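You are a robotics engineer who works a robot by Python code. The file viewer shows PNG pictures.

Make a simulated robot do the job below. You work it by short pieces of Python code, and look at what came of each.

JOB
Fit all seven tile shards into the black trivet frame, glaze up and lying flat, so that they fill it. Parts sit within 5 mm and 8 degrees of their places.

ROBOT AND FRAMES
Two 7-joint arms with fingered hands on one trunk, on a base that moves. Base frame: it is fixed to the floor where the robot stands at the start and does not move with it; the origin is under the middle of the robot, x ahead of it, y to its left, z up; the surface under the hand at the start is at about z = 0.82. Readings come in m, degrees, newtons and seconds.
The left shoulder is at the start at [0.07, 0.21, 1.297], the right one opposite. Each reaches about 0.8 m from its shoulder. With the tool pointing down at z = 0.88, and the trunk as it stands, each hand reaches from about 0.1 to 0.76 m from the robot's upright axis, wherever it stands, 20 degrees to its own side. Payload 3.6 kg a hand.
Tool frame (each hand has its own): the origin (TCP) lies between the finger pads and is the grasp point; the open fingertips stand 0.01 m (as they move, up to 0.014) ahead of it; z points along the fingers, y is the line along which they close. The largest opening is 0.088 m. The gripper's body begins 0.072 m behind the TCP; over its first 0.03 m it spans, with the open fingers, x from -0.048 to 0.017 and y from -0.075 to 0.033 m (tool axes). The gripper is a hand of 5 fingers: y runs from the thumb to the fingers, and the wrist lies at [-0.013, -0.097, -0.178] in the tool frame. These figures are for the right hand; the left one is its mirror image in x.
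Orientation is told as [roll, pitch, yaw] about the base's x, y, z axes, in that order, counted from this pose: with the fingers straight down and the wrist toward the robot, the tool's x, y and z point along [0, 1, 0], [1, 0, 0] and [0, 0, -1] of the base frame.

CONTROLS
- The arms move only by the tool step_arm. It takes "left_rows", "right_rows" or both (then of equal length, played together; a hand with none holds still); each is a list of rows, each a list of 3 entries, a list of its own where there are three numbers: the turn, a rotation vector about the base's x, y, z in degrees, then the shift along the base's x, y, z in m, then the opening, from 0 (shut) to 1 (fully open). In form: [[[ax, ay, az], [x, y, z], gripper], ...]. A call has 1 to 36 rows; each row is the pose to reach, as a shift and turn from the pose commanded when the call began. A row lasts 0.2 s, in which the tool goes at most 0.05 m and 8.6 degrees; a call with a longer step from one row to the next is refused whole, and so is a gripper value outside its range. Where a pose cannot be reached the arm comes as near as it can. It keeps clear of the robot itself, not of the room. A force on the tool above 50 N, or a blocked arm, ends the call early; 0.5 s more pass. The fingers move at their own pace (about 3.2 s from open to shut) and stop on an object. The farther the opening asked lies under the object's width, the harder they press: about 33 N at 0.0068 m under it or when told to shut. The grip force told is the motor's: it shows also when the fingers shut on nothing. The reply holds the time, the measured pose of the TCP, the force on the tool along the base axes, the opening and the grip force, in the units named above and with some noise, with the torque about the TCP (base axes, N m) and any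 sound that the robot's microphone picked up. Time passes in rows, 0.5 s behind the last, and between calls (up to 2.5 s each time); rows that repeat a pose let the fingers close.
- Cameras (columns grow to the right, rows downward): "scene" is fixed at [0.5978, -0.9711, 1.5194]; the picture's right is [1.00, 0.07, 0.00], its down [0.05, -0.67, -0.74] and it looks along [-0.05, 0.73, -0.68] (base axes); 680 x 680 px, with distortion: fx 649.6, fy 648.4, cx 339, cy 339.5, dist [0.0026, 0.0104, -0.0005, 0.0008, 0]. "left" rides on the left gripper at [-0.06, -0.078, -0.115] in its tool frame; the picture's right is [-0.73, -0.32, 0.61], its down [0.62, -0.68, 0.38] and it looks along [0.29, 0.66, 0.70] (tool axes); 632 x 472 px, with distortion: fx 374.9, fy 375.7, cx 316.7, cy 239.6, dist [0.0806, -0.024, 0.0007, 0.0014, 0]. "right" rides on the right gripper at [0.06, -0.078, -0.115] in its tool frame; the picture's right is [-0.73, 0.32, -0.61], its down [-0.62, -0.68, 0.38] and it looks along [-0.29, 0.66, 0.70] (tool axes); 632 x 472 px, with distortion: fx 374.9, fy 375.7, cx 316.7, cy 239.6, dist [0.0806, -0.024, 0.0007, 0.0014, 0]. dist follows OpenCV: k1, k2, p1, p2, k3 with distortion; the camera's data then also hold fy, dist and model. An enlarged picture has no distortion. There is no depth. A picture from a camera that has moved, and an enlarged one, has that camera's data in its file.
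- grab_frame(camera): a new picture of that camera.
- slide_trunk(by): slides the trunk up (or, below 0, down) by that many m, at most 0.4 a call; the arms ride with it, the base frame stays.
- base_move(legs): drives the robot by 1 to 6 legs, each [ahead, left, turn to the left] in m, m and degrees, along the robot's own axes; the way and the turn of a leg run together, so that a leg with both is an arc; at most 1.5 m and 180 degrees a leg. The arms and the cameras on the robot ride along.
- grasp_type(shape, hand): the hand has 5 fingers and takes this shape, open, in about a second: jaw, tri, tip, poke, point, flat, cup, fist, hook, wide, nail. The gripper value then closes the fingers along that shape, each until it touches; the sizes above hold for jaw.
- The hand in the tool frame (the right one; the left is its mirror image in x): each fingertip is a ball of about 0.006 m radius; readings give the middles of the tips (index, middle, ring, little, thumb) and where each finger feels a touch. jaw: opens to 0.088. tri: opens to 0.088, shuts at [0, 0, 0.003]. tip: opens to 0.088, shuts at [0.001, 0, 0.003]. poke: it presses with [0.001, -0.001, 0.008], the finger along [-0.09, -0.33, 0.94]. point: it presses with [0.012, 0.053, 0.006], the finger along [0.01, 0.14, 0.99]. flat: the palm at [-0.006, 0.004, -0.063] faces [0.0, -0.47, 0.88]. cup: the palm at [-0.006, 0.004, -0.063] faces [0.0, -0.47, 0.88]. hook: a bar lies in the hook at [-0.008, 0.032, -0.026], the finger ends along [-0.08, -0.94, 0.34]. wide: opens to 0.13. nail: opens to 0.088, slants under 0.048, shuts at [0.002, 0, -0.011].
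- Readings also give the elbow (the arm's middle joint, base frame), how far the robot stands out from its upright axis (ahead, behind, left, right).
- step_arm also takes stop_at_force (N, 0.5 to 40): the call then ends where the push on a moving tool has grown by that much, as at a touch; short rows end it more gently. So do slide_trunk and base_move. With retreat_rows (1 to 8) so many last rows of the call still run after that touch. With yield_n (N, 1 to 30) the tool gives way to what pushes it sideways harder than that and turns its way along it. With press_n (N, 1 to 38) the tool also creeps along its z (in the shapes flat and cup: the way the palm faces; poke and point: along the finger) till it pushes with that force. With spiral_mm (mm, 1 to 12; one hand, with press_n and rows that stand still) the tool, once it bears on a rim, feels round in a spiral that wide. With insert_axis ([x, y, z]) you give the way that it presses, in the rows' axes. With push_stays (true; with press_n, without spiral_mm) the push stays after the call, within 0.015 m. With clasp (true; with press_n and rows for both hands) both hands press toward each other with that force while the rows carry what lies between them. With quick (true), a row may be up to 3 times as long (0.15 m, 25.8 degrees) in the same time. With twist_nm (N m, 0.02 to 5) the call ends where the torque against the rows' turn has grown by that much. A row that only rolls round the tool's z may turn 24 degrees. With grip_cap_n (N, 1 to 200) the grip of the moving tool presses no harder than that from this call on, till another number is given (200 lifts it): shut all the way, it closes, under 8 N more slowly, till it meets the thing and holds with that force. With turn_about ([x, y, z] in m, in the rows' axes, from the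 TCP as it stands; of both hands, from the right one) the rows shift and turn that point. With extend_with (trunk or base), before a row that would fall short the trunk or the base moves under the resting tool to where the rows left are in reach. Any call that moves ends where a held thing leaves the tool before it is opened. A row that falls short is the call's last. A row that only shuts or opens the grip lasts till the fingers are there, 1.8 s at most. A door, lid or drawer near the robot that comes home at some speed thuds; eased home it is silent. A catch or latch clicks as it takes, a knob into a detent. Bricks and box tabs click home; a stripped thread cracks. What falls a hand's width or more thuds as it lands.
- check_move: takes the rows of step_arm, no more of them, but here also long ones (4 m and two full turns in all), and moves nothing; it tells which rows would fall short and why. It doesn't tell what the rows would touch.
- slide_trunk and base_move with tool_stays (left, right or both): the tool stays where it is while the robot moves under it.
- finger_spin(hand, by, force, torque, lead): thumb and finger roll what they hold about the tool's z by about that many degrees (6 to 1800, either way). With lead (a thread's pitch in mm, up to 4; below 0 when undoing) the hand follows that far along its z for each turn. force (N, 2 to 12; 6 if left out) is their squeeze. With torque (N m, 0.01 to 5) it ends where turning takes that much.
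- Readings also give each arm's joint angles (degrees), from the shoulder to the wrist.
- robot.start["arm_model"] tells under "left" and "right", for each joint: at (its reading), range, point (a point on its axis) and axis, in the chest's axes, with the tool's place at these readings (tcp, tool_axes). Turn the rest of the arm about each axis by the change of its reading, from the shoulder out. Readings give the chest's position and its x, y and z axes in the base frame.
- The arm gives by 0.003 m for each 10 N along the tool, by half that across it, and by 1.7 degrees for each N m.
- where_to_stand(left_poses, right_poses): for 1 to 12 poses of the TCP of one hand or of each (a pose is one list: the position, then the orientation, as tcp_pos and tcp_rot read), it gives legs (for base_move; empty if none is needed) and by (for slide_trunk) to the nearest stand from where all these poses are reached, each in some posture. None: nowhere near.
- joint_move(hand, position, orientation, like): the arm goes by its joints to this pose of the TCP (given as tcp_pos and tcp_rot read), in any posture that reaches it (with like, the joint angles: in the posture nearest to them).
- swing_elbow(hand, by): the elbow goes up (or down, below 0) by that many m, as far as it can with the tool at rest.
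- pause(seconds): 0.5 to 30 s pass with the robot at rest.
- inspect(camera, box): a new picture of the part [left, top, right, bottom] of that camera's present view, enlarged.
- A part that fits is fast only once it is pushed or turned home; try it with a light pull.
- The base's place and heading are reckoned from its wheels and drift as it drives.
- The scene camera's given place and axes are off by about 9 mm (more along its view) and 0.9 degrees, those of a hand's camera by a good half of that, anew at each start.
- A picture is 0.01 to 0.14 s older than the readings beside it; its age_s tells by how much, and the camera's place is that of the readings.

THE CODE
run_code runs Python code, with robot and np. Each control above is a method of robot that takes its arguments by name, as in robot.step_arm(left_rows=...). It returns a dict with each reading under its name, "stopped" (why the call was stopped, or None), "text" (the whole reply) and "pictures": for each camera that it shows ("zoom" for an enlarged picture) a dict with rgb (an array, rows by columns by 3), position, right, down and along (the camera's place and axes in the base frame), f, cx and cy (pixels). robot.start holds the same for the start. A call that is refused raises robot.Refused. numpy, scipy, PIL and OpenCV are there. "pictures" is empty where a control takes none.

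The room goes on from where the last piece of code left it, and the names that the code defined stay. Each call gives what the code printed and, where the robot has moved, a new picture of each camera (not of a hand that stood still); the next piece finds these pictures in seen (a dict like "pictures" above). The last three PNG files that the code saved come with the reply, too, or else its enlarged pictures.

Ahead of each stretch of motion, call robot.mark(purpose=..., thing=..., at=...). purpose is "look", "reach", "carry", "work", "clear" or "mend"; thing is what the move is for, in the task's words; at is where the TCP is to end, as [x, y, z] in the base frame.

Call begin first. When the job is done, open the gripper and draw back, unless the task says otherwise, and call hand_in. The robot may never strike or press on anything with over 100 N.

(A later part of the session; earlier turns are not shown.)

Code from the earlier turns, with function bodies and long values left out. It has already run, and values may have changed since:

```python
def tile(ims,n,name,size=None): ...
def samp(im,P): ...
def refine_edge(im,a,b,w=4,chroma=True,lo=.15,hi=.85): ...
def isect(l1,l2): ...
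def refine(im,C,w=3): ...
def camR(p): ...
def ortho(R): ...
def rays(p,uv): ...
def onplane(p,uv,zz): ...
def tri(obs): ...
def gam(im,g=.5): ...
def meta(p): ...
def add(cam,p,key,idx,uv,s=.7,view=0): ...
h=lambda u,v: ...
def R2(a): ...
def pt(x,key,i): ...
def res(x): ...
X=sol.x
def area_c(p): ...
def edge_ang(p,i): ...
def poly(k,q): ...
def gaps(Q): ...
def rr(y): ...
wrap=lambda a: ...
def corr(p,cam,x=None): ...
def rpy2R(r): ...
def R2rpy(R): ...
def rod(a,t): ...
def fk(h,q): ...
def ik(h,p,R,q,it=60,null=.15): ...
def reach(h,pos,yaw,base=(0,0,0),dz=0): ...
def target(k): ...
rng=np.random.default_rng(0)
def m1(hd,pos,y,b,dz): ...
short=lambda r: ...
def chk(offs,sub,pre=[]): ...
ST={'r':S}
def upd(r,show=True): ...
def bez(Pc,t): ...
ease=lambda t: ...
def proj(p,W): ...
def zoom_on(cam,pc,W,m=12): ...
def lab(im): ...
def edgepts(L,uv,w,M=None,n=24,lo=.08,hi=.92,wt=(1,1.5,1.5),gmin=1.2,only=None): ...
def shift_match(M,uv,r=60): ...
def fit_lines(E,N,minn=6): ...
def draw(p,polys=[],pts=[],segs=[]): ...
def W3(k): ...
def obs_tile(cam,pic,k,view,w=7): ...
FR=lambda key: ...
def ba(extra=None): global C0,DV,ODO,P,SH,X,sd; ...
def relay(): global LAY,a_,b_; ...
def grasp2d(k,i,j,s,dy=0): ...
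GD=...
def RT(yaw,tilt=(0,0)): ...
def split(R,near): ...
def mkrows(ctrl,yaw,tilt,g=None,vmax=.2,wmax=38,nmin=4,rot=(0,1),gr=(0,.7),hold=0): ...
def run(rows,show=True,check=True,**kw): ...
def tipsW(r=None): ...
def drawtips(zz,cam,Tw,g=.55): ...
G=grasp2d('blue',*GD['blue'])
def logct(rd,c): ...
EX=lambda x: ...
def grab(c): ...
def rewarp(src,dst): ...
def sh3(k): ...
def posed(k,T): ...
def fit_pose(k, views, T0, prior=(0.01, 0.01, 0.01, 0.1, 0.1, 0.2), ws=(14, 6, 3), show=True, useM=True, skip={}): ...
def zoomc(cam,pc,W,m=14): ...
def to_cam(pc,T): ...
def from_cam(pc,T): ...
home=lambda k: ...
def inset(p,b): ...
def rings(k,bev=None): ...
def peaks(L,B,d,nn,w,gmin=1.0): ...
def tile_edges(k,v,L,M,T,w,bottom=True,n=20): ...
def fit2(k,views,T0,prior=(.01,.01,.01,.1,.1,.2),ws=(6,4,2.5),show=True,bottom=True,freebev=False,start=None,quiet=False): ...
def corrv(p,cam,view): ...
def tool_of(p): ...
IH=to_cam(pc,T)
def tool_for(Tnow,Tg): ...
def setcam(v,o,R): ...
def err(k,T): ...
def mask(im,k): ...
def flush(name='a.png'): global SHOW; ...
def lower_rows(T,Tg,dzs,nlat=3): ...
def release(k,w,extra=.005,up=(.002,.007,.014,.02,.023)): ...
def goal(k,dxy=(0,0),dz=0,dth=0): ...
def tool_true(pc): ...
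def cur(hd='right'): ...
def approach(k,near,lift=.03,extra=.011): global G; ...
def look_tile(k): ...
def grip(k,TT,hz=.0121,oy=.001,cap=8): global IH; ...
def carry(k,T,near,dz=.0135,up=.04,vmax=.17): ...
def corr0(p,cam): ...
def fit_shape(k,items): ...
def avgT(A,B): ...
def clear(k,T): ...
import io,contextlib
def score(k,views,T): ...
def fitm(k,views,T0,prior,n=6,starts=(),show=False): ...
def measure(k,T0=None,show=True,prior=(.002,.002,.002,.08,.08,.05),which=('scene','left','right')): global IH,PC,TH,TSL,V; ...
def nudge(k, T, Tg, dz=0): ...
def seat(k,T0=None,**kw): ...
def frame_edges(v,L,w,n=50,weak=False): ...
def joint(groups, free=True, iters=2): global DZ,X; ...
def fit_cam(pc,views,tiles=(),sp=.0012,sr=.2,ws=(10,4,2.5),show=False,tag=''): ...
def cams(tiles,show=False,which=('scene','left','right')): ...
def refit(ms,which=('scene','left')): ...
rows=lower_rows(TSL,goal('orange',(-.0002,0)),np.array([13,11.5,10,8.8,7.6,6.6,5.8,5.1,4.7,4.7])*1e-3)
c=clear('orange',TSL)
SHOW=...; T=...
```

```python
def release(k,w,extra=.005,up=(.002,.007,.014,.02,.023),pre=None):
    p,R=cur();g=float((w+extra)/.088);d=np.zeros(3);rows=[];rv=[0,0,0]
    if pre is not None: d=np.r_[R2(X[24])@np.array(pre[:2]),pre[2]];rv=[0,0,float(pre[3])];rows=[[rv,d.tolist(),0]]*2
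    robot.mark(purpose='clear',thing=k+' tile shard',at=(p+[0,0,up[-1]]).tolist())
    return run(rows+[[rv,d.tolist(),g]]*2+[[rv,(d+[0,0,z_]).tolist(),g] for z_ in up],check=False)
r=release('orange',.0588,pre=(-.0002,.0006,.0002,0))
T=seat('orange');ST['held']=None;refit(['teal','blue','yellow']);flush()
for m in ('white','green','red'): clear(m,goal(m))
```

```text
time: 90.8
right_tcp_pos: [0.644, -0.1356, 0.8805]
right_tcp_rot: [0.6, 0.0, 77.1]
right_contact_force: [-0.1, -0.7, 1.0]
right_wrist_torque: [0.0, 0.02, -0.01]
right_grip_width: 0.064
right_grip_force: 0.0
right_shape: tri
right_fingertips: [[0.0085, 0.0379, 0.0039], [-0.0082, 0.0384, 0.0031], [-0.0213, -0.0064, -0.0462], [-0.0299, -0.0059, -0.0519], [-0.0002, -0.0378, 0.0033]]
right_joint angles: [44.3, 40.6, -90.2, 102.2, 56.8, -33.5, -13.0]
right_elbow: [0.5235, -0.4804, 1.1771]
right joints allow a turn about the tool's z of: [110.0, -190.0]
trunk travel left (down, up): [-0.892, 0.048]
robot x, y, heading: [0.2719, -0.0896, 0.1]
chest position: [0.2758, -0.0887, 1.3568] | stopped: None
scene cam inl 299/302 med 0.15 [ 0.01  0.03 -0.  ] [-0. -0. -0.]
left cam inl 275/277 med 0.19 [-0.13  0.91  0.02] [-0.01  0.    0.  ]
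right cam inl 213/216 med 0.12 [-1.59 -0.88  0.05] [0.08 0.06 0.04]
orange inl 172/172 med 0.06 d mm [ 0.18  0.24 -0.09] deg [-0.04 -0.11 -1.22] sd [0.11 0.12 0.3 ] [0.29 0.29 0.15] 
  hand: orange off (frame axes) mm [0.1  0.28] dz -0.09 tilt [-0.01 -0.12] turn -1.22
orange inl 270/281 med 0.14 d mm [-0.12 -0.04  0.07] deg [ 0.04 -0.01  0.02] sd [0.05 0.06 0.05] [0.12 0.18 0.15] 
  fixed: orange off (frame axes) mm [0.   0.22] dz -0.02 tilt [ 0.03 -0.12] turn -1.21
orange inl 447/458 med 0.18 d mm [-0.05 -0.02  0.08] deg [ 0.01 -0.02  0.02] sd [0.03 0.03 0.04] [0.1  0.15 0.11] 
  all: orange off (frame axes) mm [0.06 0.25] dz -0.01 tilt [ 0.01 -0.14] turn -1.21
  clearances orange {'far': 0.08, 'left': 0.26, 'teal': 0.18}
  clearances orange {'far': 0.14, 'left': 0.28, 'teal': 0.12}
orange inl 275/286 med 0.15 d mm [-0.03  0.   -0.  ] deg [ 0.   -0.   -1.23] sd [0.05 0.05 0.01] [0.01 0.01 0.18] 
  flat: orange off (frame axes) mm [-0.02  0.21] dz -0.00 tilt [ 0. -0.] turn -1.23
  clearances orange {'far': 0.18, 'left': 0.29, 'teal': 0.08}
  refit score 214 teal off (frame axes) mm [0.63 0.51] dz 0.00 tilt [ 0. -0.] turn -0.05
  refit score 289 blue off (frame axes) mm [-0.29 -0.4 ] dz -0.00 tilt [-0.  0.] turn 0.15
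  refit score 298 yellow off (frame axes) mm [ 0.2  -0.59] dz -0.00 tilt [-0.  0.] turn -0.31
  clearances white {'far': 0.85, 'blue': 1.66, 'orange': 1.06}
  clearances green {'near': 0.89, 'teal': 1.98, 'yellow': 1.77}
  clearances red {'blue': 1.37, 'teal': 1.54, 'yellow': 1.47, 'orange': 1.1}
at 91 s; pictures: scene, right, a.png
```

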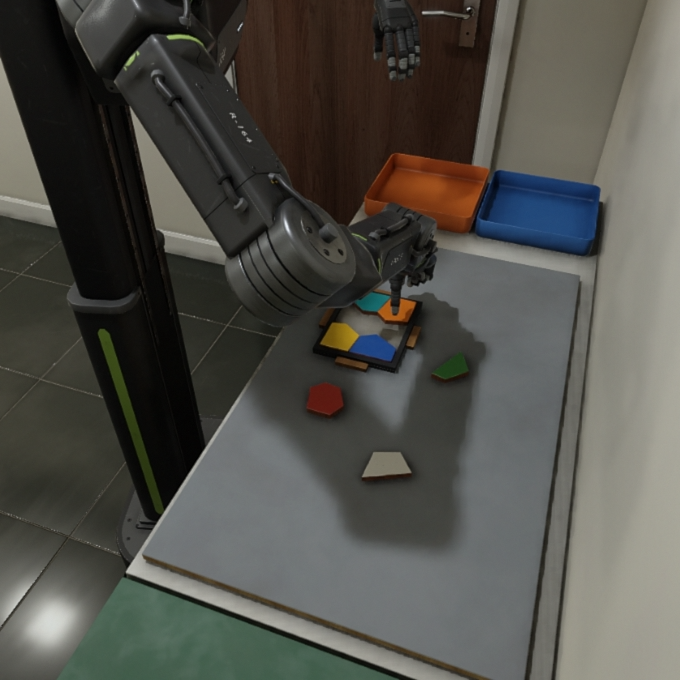

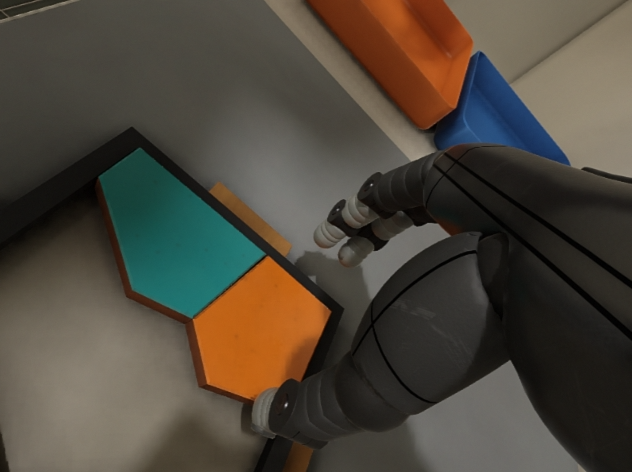

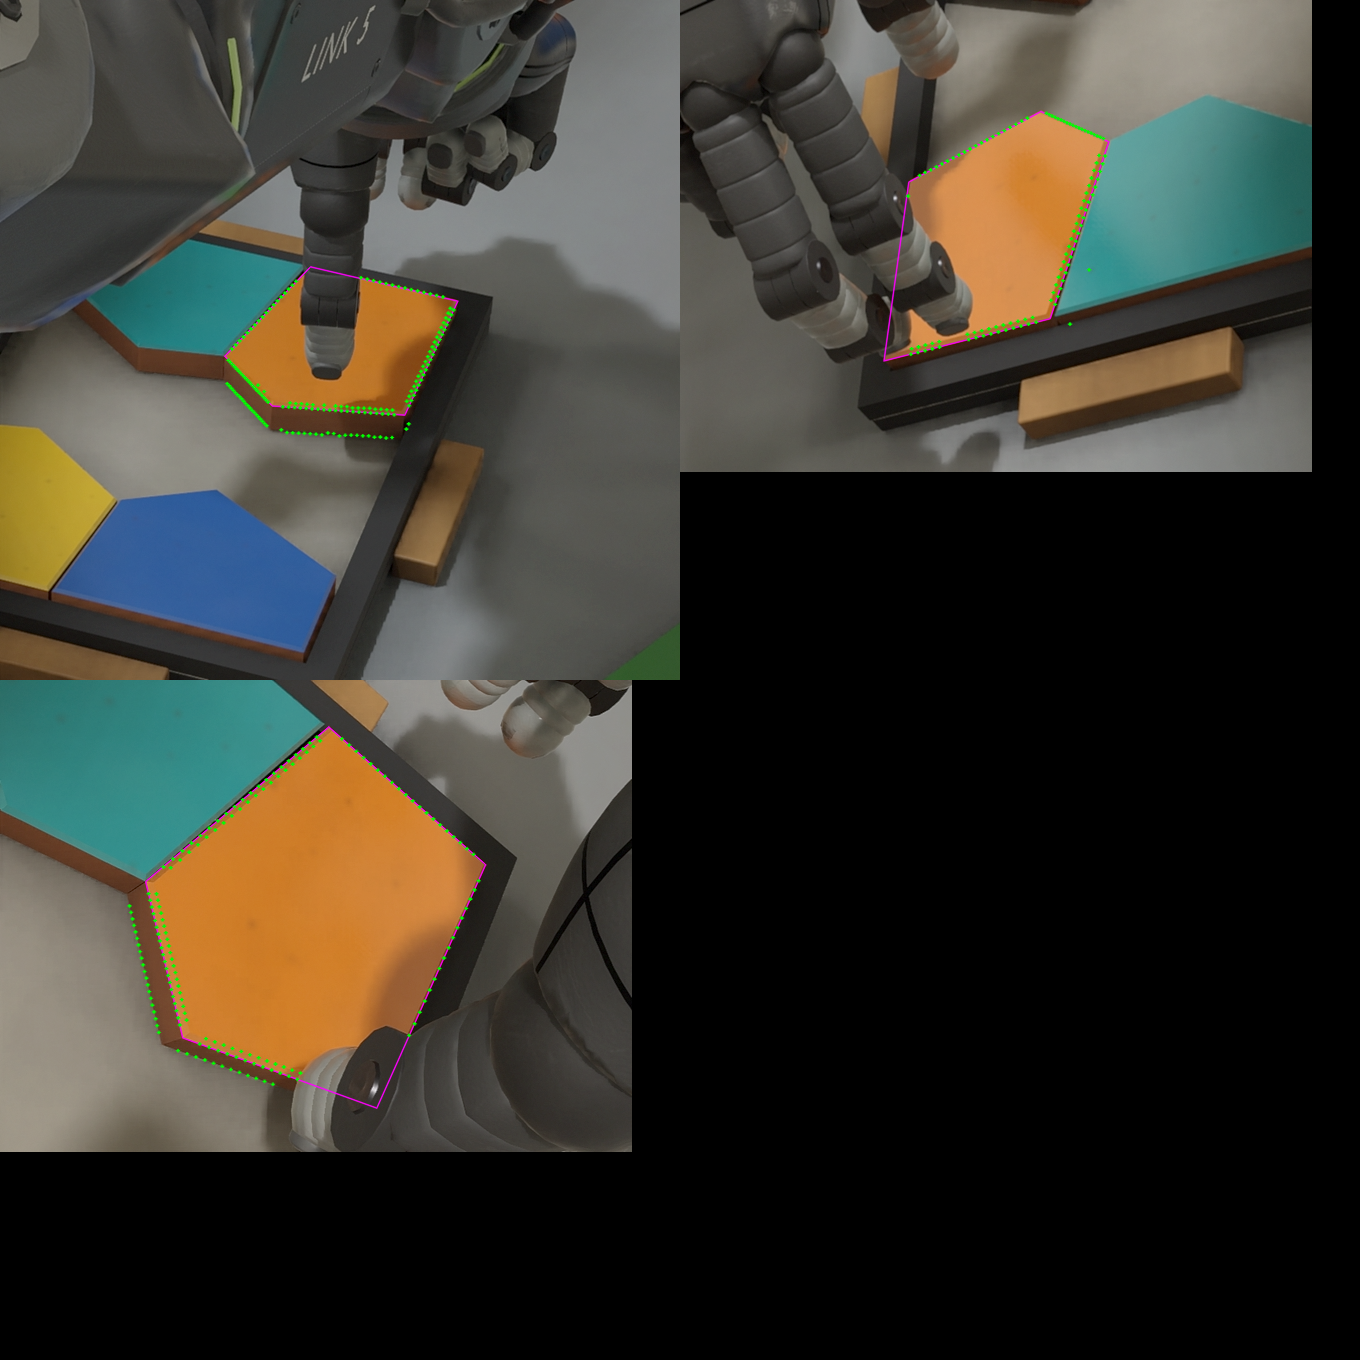

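```python
GD['white']=(3,1,.0192,1)
r=approach('white',95)
TT=look_tile('white');print(TT[0]-np.r_[G['c'],X[18]],split(TT[1],G['yaw']))
SHOW.append(drawtips(zoom_on('right',corr(grab('right'),'right'),tipsW()[:2],45),'right',tipsW()))
flush()
```

```text
L 34.9 s 19.2 | thumb at 32.6 of 64.7, slope 5.5 | com off 0.2 | w 36.4 yaw 94.7
time: 94.8
right_tcp_pos: [0.6282, -0.4478, 0.8699]
right_tcp_rot: [0.3, 0.3, 94.6]
right_contact_force: [-0.2, 0.3, -0.1]
right_wrist_torque: [0.02, -0.01, 0.01]
right_grip_width: 0.0475
right_grip_force: 0.1
right_shape: tri
right_fingertips: [[0.0069, 0.0287, 0.0035], [-0.0071, 0.0304, 0.0028], [-0.02, -0.0064, -0.046], [-0.0299, -0.0069, -0.052], [0.0009, -0.0307, 0.0025]]
right_joint angles: [39.4, 68.5, -83.0, 80.4, 125.3, -51.1, -111.3]
right_elbow: [0.4372, -0.5764, 1.2492]
right joints allow a turn about the tool's z of: [50.0, -130.0]
trunk travel left (down, up): [-0.892, 0.048]
robot x, y, heading: [0.2719, -0.0896, 0.1]
chest position: [0.2754, -0.09, 1.3568] | stopped: None
white inl 47/48 med 0.09 d mm [1.63 0.83 0.21] deg [-0.   -0.01  0.02] sd [0.34 0.35 0.55] [0.17 0.17 0.29]
white inl 105/105 med 0.10 d mm [1.42 0.68 0.5 ] deg [-0.01 -0.03  0.02] sd [0.08 0.15 0.27] [0.16 0.16 0.14] 
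[-0.0014 -0.0023  0.0359] (np.float64(94.59959456063518), array([0.2076, 0.2302]))
at 95 s; pictures: scene, right, a.png
```

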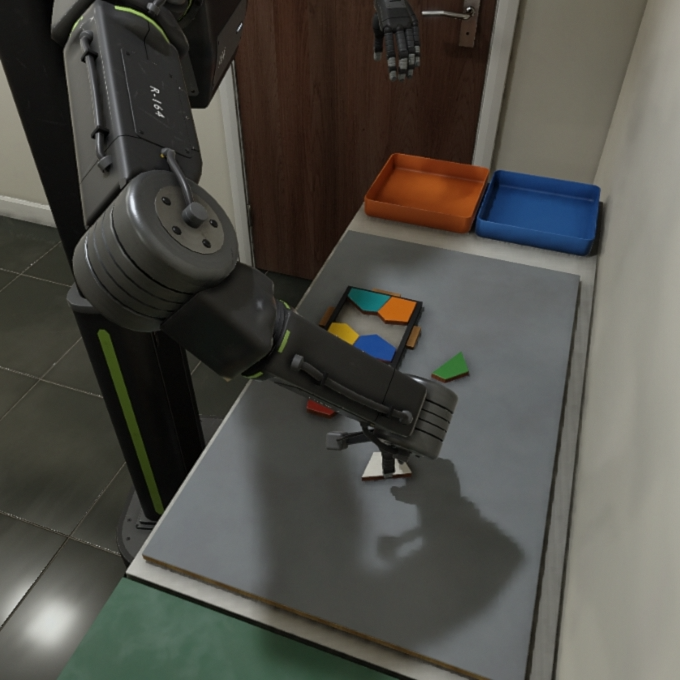

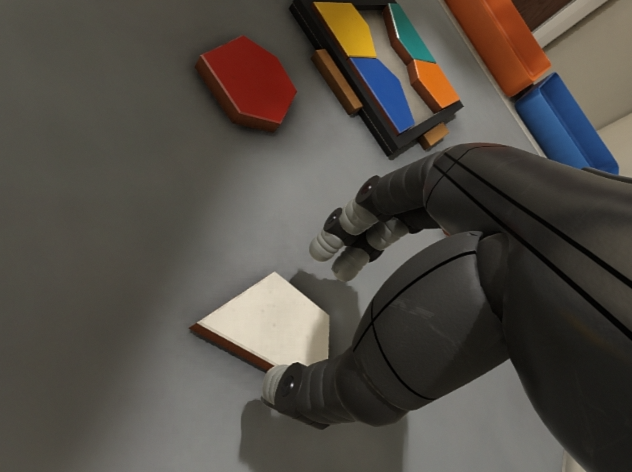

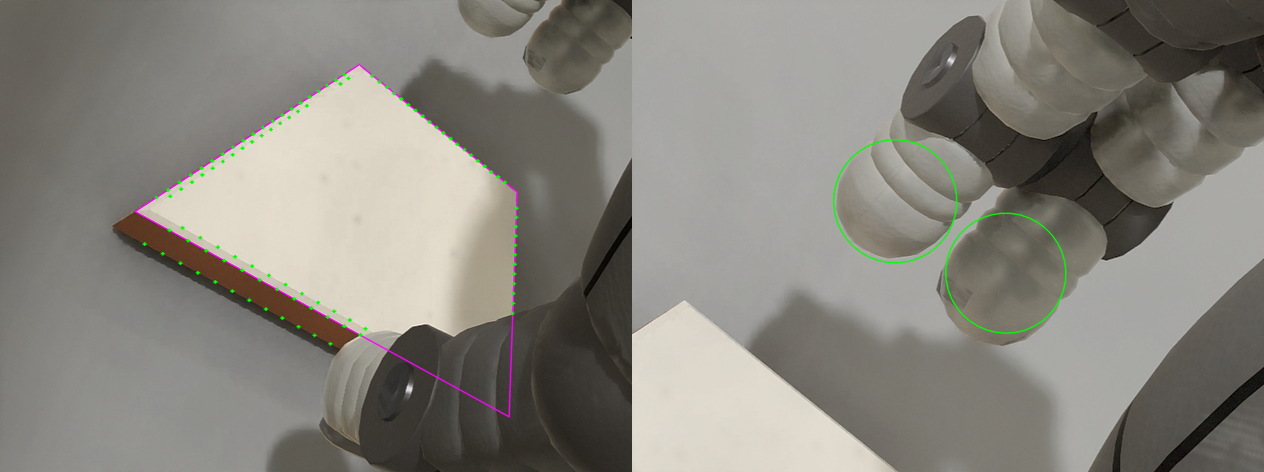

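```python
T=grip('white',TT,hz=.0122,oy=.0003);ST['held']='white';flush()
```

```text
time: 98.1
right_tcp_pos: [0.6278, -0.445, 0.8469]
right_tcp_rot: [0.0, 0.4, 94.6]
right_contact_force: [0.1, -0.1, -1.1]
right_mean force: [0.45, 0.2, -0.02]
right_wrist_torque: [0.03, 0.04, 0.0]
right_grip_width: 0.0316
right_grip_force: 8.1
right_shape: tri
right_fingertips: [[0.0068, 0.022, 0.0041], [-0.0069, 0.0203, 0.0029], [-0.0202, -0.0056, -0.0521], [-0.0303, -0.0062, -0.0559], [0.0003, -0.0233, 0.0028]]
right_touch: [[0.0066, 0.0179, 0.0037], [-0.008, 0.0167, 0.0024], -, -, [-0.0002, -0.0193, 0.0024]]
right_joint angles: [37.1, 64.9, -82.4, 75.9, 126.0, -50.0, -114.1]
right_elbow: [0.4417, -0.5605, 1.2328]
right joints allow a turn about the tool's z of: [100.0, -120.0]
trunk travel left (down, up): [-0.892, 0.048]
robot x, y, heading: [0.2719, -0.0896, 0.1]
chest position: [0.2754, -0.0899, 1.3568] | stopped: None
white inl 22/25 med 0.03 d mm [0.03 1.98 0.04] deg [-0.   -0.   -0.04] sd [0.46 0.35 0.44] [0.17 0.17 0.39]
white inl 65/68 med 0.19 d mm [ 0.44  2.02 -0.03] deg [-0.09 -0.28 -0.29] sd [0.15 0.35 0.55] [0.42 0.43 0.23]
at 98 s; pictures: scene, right, a.png
```

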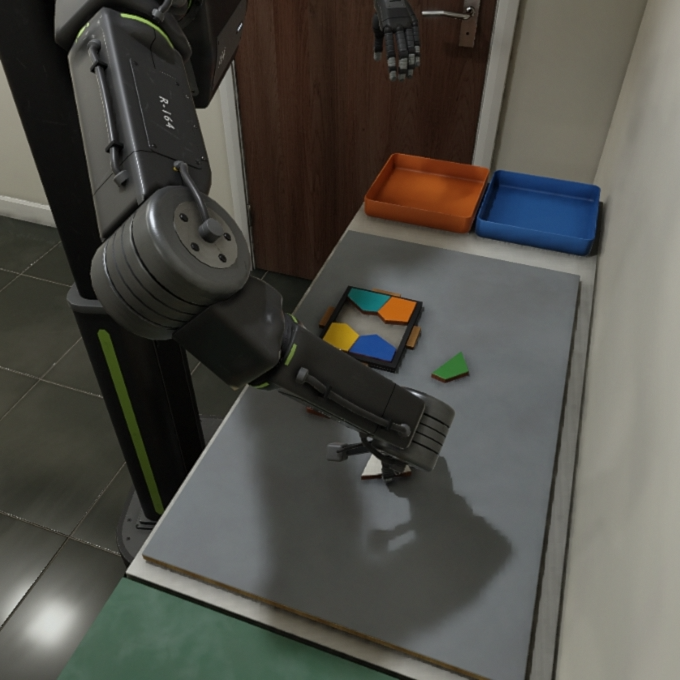

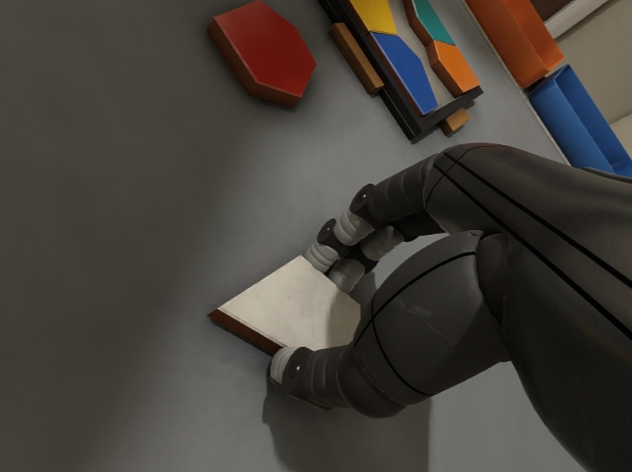

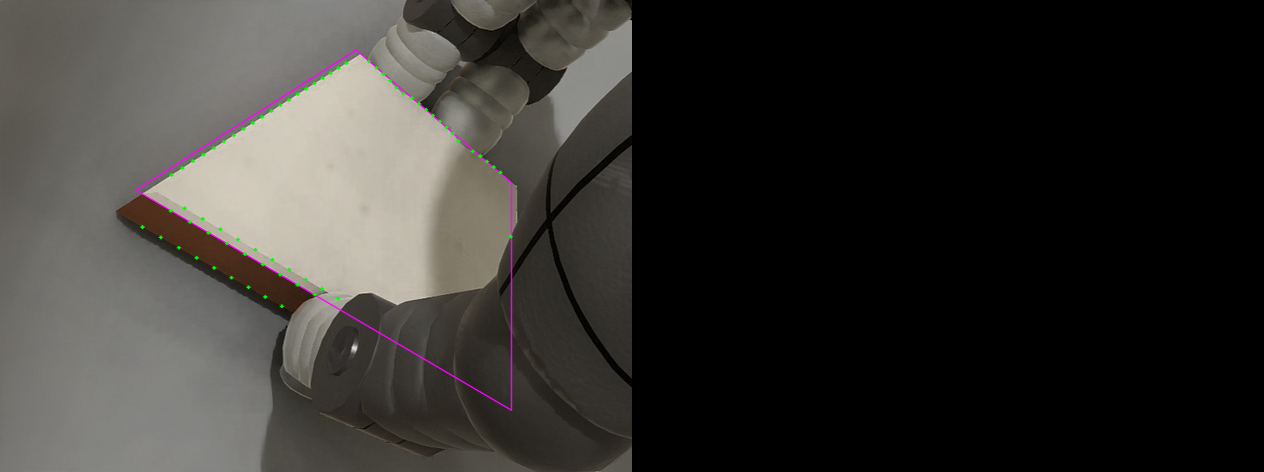

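```python
def inhand(k,T):
    global IH
    pc=corr(grab('right'),'right');zz=zoomc('right',pc,posed(k,T),20)
    T=fitm(k,[zz],home(k),(.003,.003,.001,.005,.005,.08),14,[T],show=True);IH=to_cam(pc,T);return T
T=inhand('white',T)
r=carry('white',T,158,dz=.014)
T=measure('white');flush()
```

```text
white inl 65/68 med 0.25 d mm [ 0.44  2.04 -0.09] deg [-0.03 -0.09 -0.24] sd [0.11 0.28 0.42] [0.26 0.26 0.22] 
[ 0.6323 -0.1919  0.8666] 159.16947455888197 [ 0.32   -0.0151]
19
time: 102.2
right_tcp_pos: [0.6318, -0.1909, 0.8671]
right_tcp_rot: [0.2, -0.1, 159.0]
right_contact_force: [0.0, 0.3, -0.5]
right_wrist_torque: [0.01, -0.03, 0.01]
right_grip_width: 0.0312
right_grip_force: 8.3
right_shape: tri
right_fingertips: [[0.0068, 0.022, 0.0041], [-0.0069, 0.0203, 0.0029], [-0.0209, -0.0039, -0.055], [-0.0307, -0.005, -0.0593], [0.0003, -0.0233, 0.0028]]
right_touch: [[0.007, 0.0187, 0.0037], [-0.0074, 0.0175, 0.0027], -, -, [0.0, -0.0187, 0.0035]]
right_joint angles: [57.6, 28.2, -100.9, 79.3, 102.4, -71.4, -114.3]
right_elbow: [0.5806, -0.4206, 1.2006]
right joints allow a turn about the tool's z of: [70.0, -120.0]
trunk travel left (down, up): [-0.892, 0.048]
robot x, y, heading: [0.2719, -0.0896, 0.1]
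chest position: [0.2767, -0.0873, 1.3556] | stopped: None
scene cam inl 309/314 med 0.16 [ 0.    0.02 -0.01] [ 0. -0. -0.]
left cam inl 312/314 med 0.22 [-0.06  0.96 -0.06] [-0.01  0.01  0.  ]
right cam inl 270/343 med 0.49 [-0.13  0.69 -0.94] [0.09 0.17 0.31]
white inl 73/75 med 0.08 d mm [0.41 0.81 0.21] deg [ 1.44 -1.17 -0.27] sd [0.32 0.34 0.66] [0.55 0.52 0.17] 
  hand: white off (frame axes) mm [-1.46  1.38] dz 14.31 tilt [ 1.64 -0.17] turn -0.08
white inl 232/252 med 0.11 d mm [ 0.49 -0.77  0.77] deg [-0.18  0.03 -0.13] sd [0.06 0.07 0.05] [0.15 0.23 0.16] 
  fixed: white off (frame axes) mm [-0.79  0.77] dz 15.07 tilt [ 1.45 -0.19] turn -0.21
white inl 281/317 med 0.28 d mm [ 0.49 -0.67  0.8 ] deg [-0.22 -0.11 -0.41] sd [0.05 0.06 0.05] [0.14 0.21 0.14] 
  all: white off (frame axes) mm [-0.81  0.86] dz 15.10 tilt [ 1.45 -0.34] turn -0.49
  clearances white {'far': 1.36, 'blue': 1.98, 'orange': 0.03}
  clearances white {'far': 1.5, 'blue': 2.05, 'orange': 0.01}
at 102 s; pictures: scene, right, a.png
```

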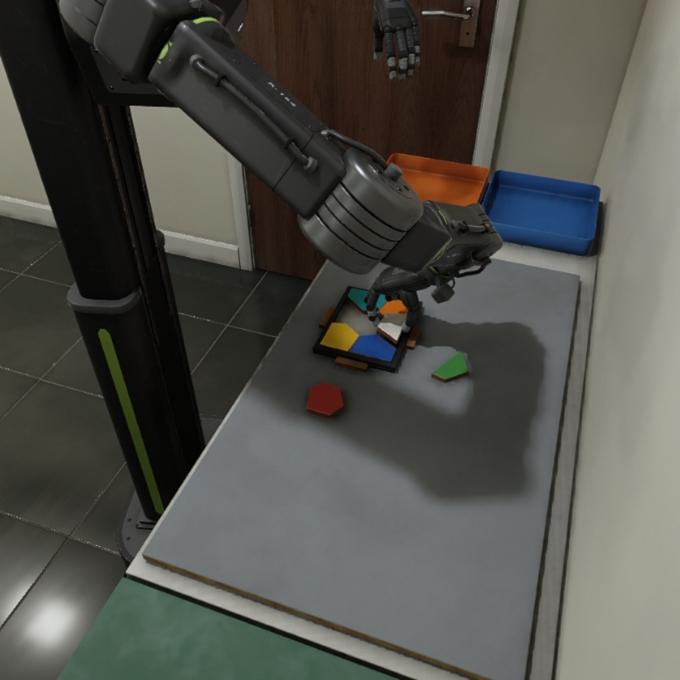

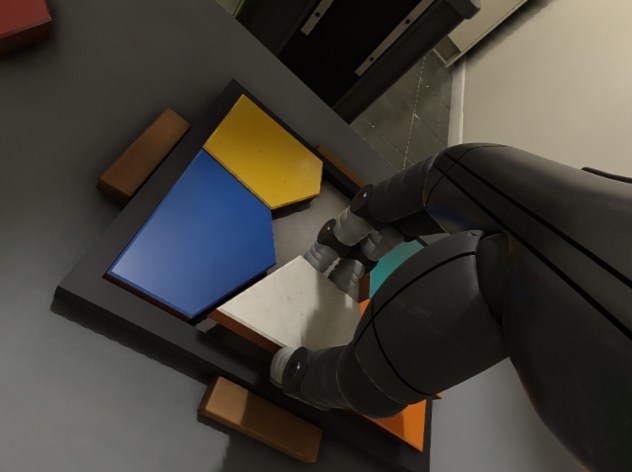

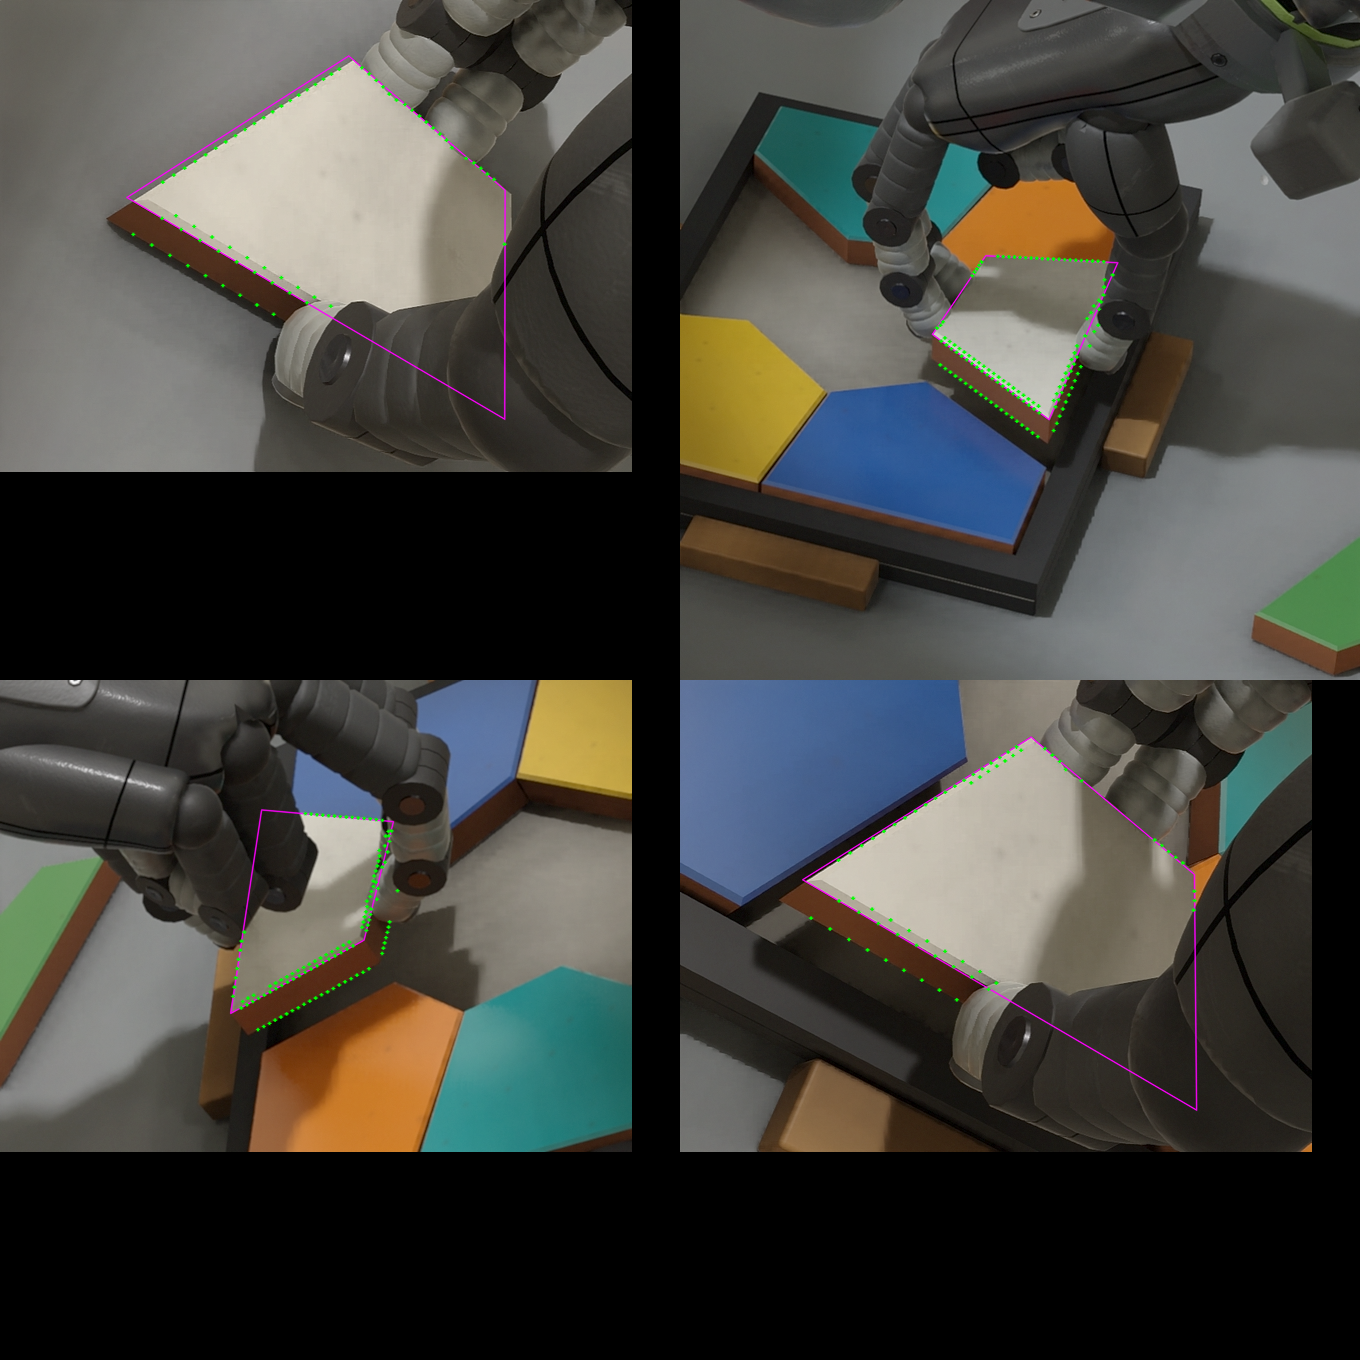

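```python
rows=lower_rows(TSL,goal('white',(0,-.0003)),np.array([14,12.5,11,9.7,8.4,7.2,6.2,5.4,4.8,4.4,4.4])*1e-3)
r=run(rows,stop_at_force=2.5)
T=measure('white');flush()
```

```text
time: 104.6
right_tcp_pos: [0.6324, -0.191, 0.858]
right_tcp_rot: [1.4, 0.0, 159.6]
right_contact_force: [-1.1, -0.5, 0.8]
right_wrist_torque: [-0.01, -0.03, 0.04]
right_grip_width: 0.0312
right_grip_force: 8.2
right_shape: tri
right_fingertips: [[0.0085, 0.0207, 0.0028], [-0.0077, 0.0215, 0.0039], [-0.0208, -0.0042, -0.0549], [-0.0307, -0.005, -0.0593], [0.0003, -0.0233, 0.0028]]
right_touch: [[0.0077, 0.0179, 0.0028], [-0.0077, 0.0162, 0.0029], -, -, [0.0016, -0.0202, 0.0036]]
right_joint angles: [59.2, 25.7, -105.1, 75.8, 105.2, -70.1, -115.8]
right_elbow: [0.5905, -0.4053, 1.1997]
right joints allow a turn about the tool's z of: [70.0, -110.0]
trunk travel left (down, up): [-0.892, 0.048]
robot x, y, heading: [0.2719, -0.0896, 0.1]
chest position: [0.2762, -0.0872, 1.3554] | stopped: None
scene cam inl 332/334 med 0.15 [-0.    0.02 -0.01] [-0. -0. -0.]
left cam inl 297/302 med 0.22 [-0.25  1.04 -0.02] [-0.01  0.01 -0.  ]
right cam inl 215/301 med 0.41 [ 0.95 -0.32  1.48] [ 0.08  0.01 -0.04]
white inl 82/82 med 0.12 d mm [-0.02  0.01 -0.05] deg [-2.67  1.13 -0.16] sd [0.31 0.32 0.64] [0.52 0.51 0.16] 
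  hand: white off (frame axes) mm [2.42 0.92] dz 6.11 tilt [-2.52  0.12] turn 0.04
white inl 198/227 med 0.11 d mm [-1.49  0.38 -1.32] deg [-0.22  0.15 -0.08] sd [0.07 0.07 0.06] [0.17 0.25 0.15] 
  fixed: white off (frame axes) mm [0.88 0.89] dz 4.79 tilt [-2.77  0.21] turn -0.05
white inl 230/271 med 0.26 d mm [-1.52  0.31 -1.28] deg [-0.46 -0.03 -0.16] sd [0.05 0.06 0.06] [0.16 0.25 0.15] 
  all: white off (frame axes) mm [0.87 0.81] dz 4.83 tilt [-2.95 -0.03] turn -0.13
  clearances white {'far': -0.09, 'blue': 2.38, 'orange': 1.0}
  clearances white {'far': -0.02, 'blue': 2.5, 'orange': 0.86}
at 105 s; pictures: scene, right, a.png
```

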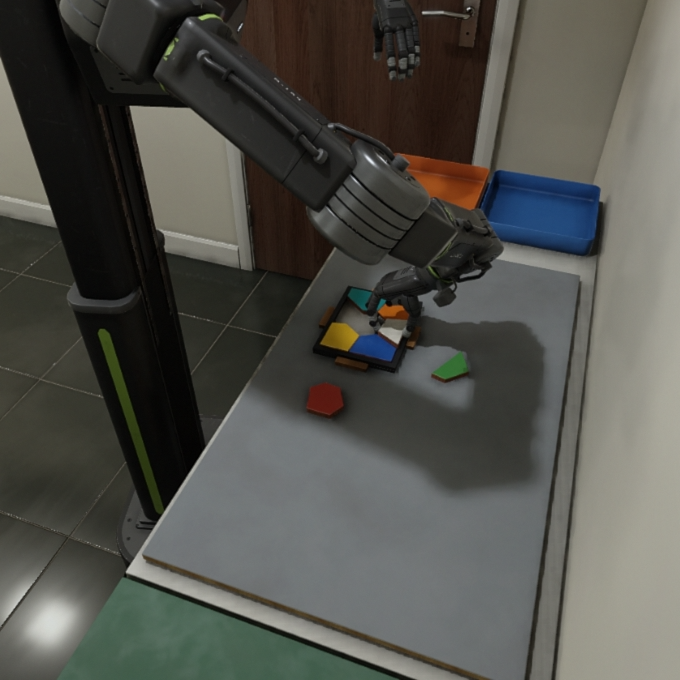

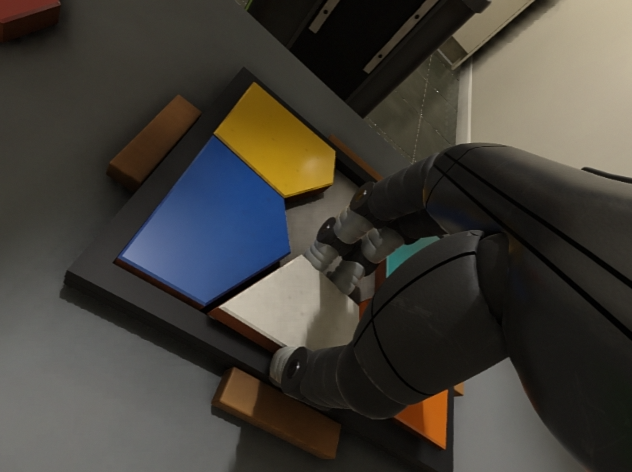

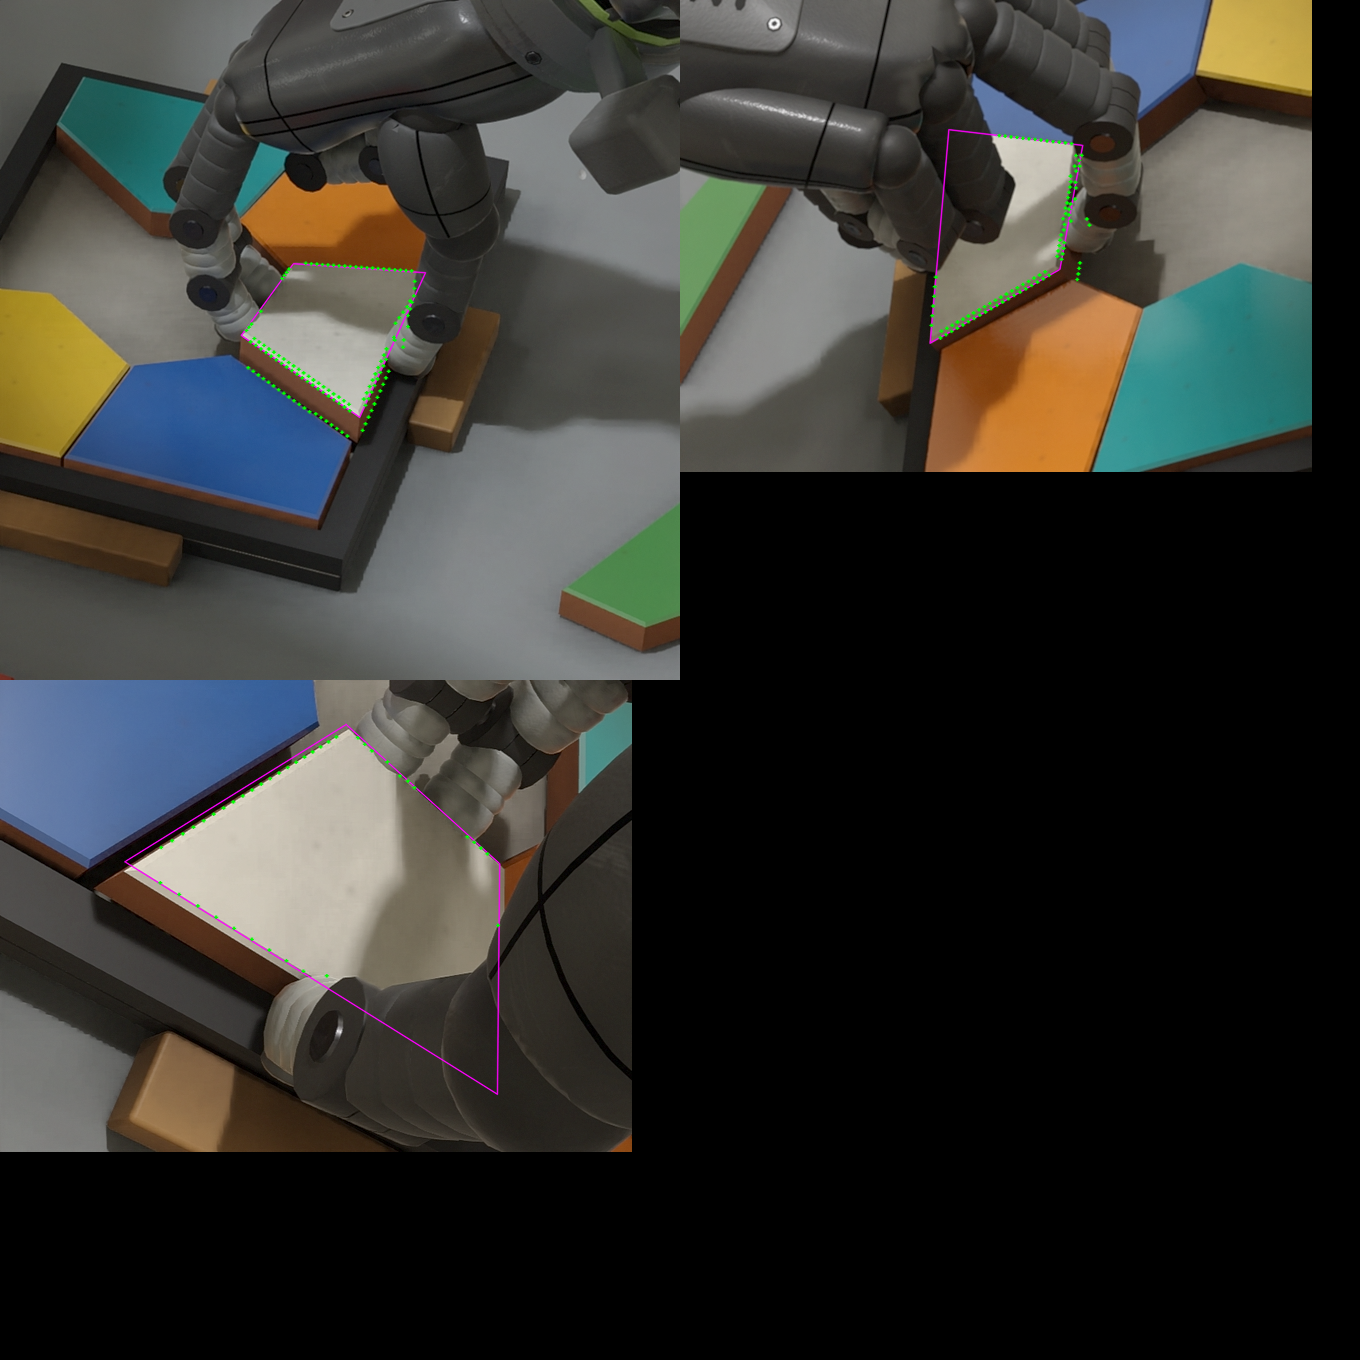

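```python
import re
_cams=cams
def cams(tiles,show=False,which=('scene','left','right')):
    out=_cams(tiles,show,[c for c in which if c!='right'])
    if 'right' in which:
        pc=corr(grab('right'),'right');R=ortho(camR(pc));zs=[robot.inspect(camera='right',box=b)['pictures']['zoom'] for b in ([0,0,400,299],[0,173,400,472])];best=None
        for i in range(10):
            o=pc['position']+(rng.normal(size=3)*.0009 if i else 0);f=io.StringIO()
            with contextlib.redirect_stdout(f): c=fit_cam(setcam(pc,o,R),[setcam(v,o,R) for v in zs],tiles,ws=(6,4,2.5),tag='right')
            m=re.search(r'inl (\d+)/(\d+) med ([\d.]+)',f.getvalue())
            if not m: continue
            sc_=int(m[1])*(1-float(m[3]))
            if best is None or sc_>best[0]: best=(sc_,c,m[0])
            if int(m[1])>.96*int(m[2]) and float(m[3])<.16 and int(m[1])>150: break
        out['right']=best[1];print('right cam',best[2],((best[1]['position']-pc['position'])*1e3).round(2))
    return out
r=nudge('white',TSL,goal('white',(0,.0001)),dz=.0002)
T=measure('white')
c=clear('white',TSL)
if min(c.values())>.25:
    r=release('white',.0364,extra=.004);SHOW=[]
    T=seat('white');ST['held']=None
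flush()
```

```text
[[0, 0, 0.04581039006471588], [-0.0010637275399737467, -0.0005238379465930254, 0.0002], 0.0]
time: 105.3
right_tcp_pos: [0.6308, -0.1908, 0.8566]
right_tcp_rot: [1.4, 0.1, 159.6]
right_contact_force: [-0.5, 1.1, 1.9]
right_wrist_torque: [0.0, -0.05, 0.03]
right_grip_width: 0.0312
right_grip_force: 7.9
right_shape: tri
right_fingertips: [[0.0085, 0.0207, 0.0028], [-0.0083, 0.0205, 0.0036], [-0.0208, -0.0042, -0.0549], [-0.0307, -0.005, -0.0593], [0.0003, -0.0233, 0.0028]]
right_touch: [[0.0082, 0.0178, 0.0025], [-0.0082, 0.0175, 0.0033], -, -, [0.0006, -0.02, 0.004]]
right_joint angles: [59.2, 25.9, -105.1, 76.2, 105.0, -70.0, -115.7]
right_elbow: [0.5872, -0.4073, 1.2036]
right joints allow a turn about the tool's z of: [70.0, -110.0]
trunk travel left (down, up): [-0.892, 0.048]
robot x, y, heading: [0.2719, -0.0896, 0.1]
chest position: [0.2767, -0.087, 1.3554] | stopped: None
scene cam inl 329/336 med 0.15 [-0.    0.02 -0.  ] [ 0. -0.  0.]
left cam inl 302/306 med 0.23 [-0.05  1.12 -0.07] [-0.    0.01  0.01]
right cam inl 318/331 med 0.18 [ 0.47  0.01 -0.5 ]
white inl 80/82 med 0.07 d mm [0.18 0.18 0.01] deg [-0.39  0.14  0.16] sd [0.3  0.31 0.62] [0.5  0.48 0.15] 
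  hand: white off (frame axes) mm [0.9  0.25] dz 5.12 tilt [-3.14 -0.01] turn 0.15
white inl 207/226 med 0.13 d mm [-0.09  0.1  -0.26] deg [0.01 0.14 0.02] sd [0.07 0.08 0.06] [0.17 0.25 0.16] 
  fixed: white off (frame axes) mm [0.79 0.32] dz 4.86 tilt [-3.17  0.13] turn 0.18
white inl 286/308 med 0.11 d mm [-0.11  0.11 -0.25] deg [ 0.02  0.21 -0.  ] sd [0.04 0.04 0.05] [0.13 0.2  0.11] 
  all: white off (frame axes) mm [0.76 0.32] dz 4.87 tilt [-3.17  0.19] turn 0.16
  clearances white {'far': 0.02, 'blue': 1.95, 'orange': 1.37}
  clearances white {'far': -0.03, 'blue': 1.96, 'orange': 1.37}
  clearances white {'far': -0.03, 'blue': 1.96, 'orange': 1.37}
at 105 s; pictures: scene, a.png
```

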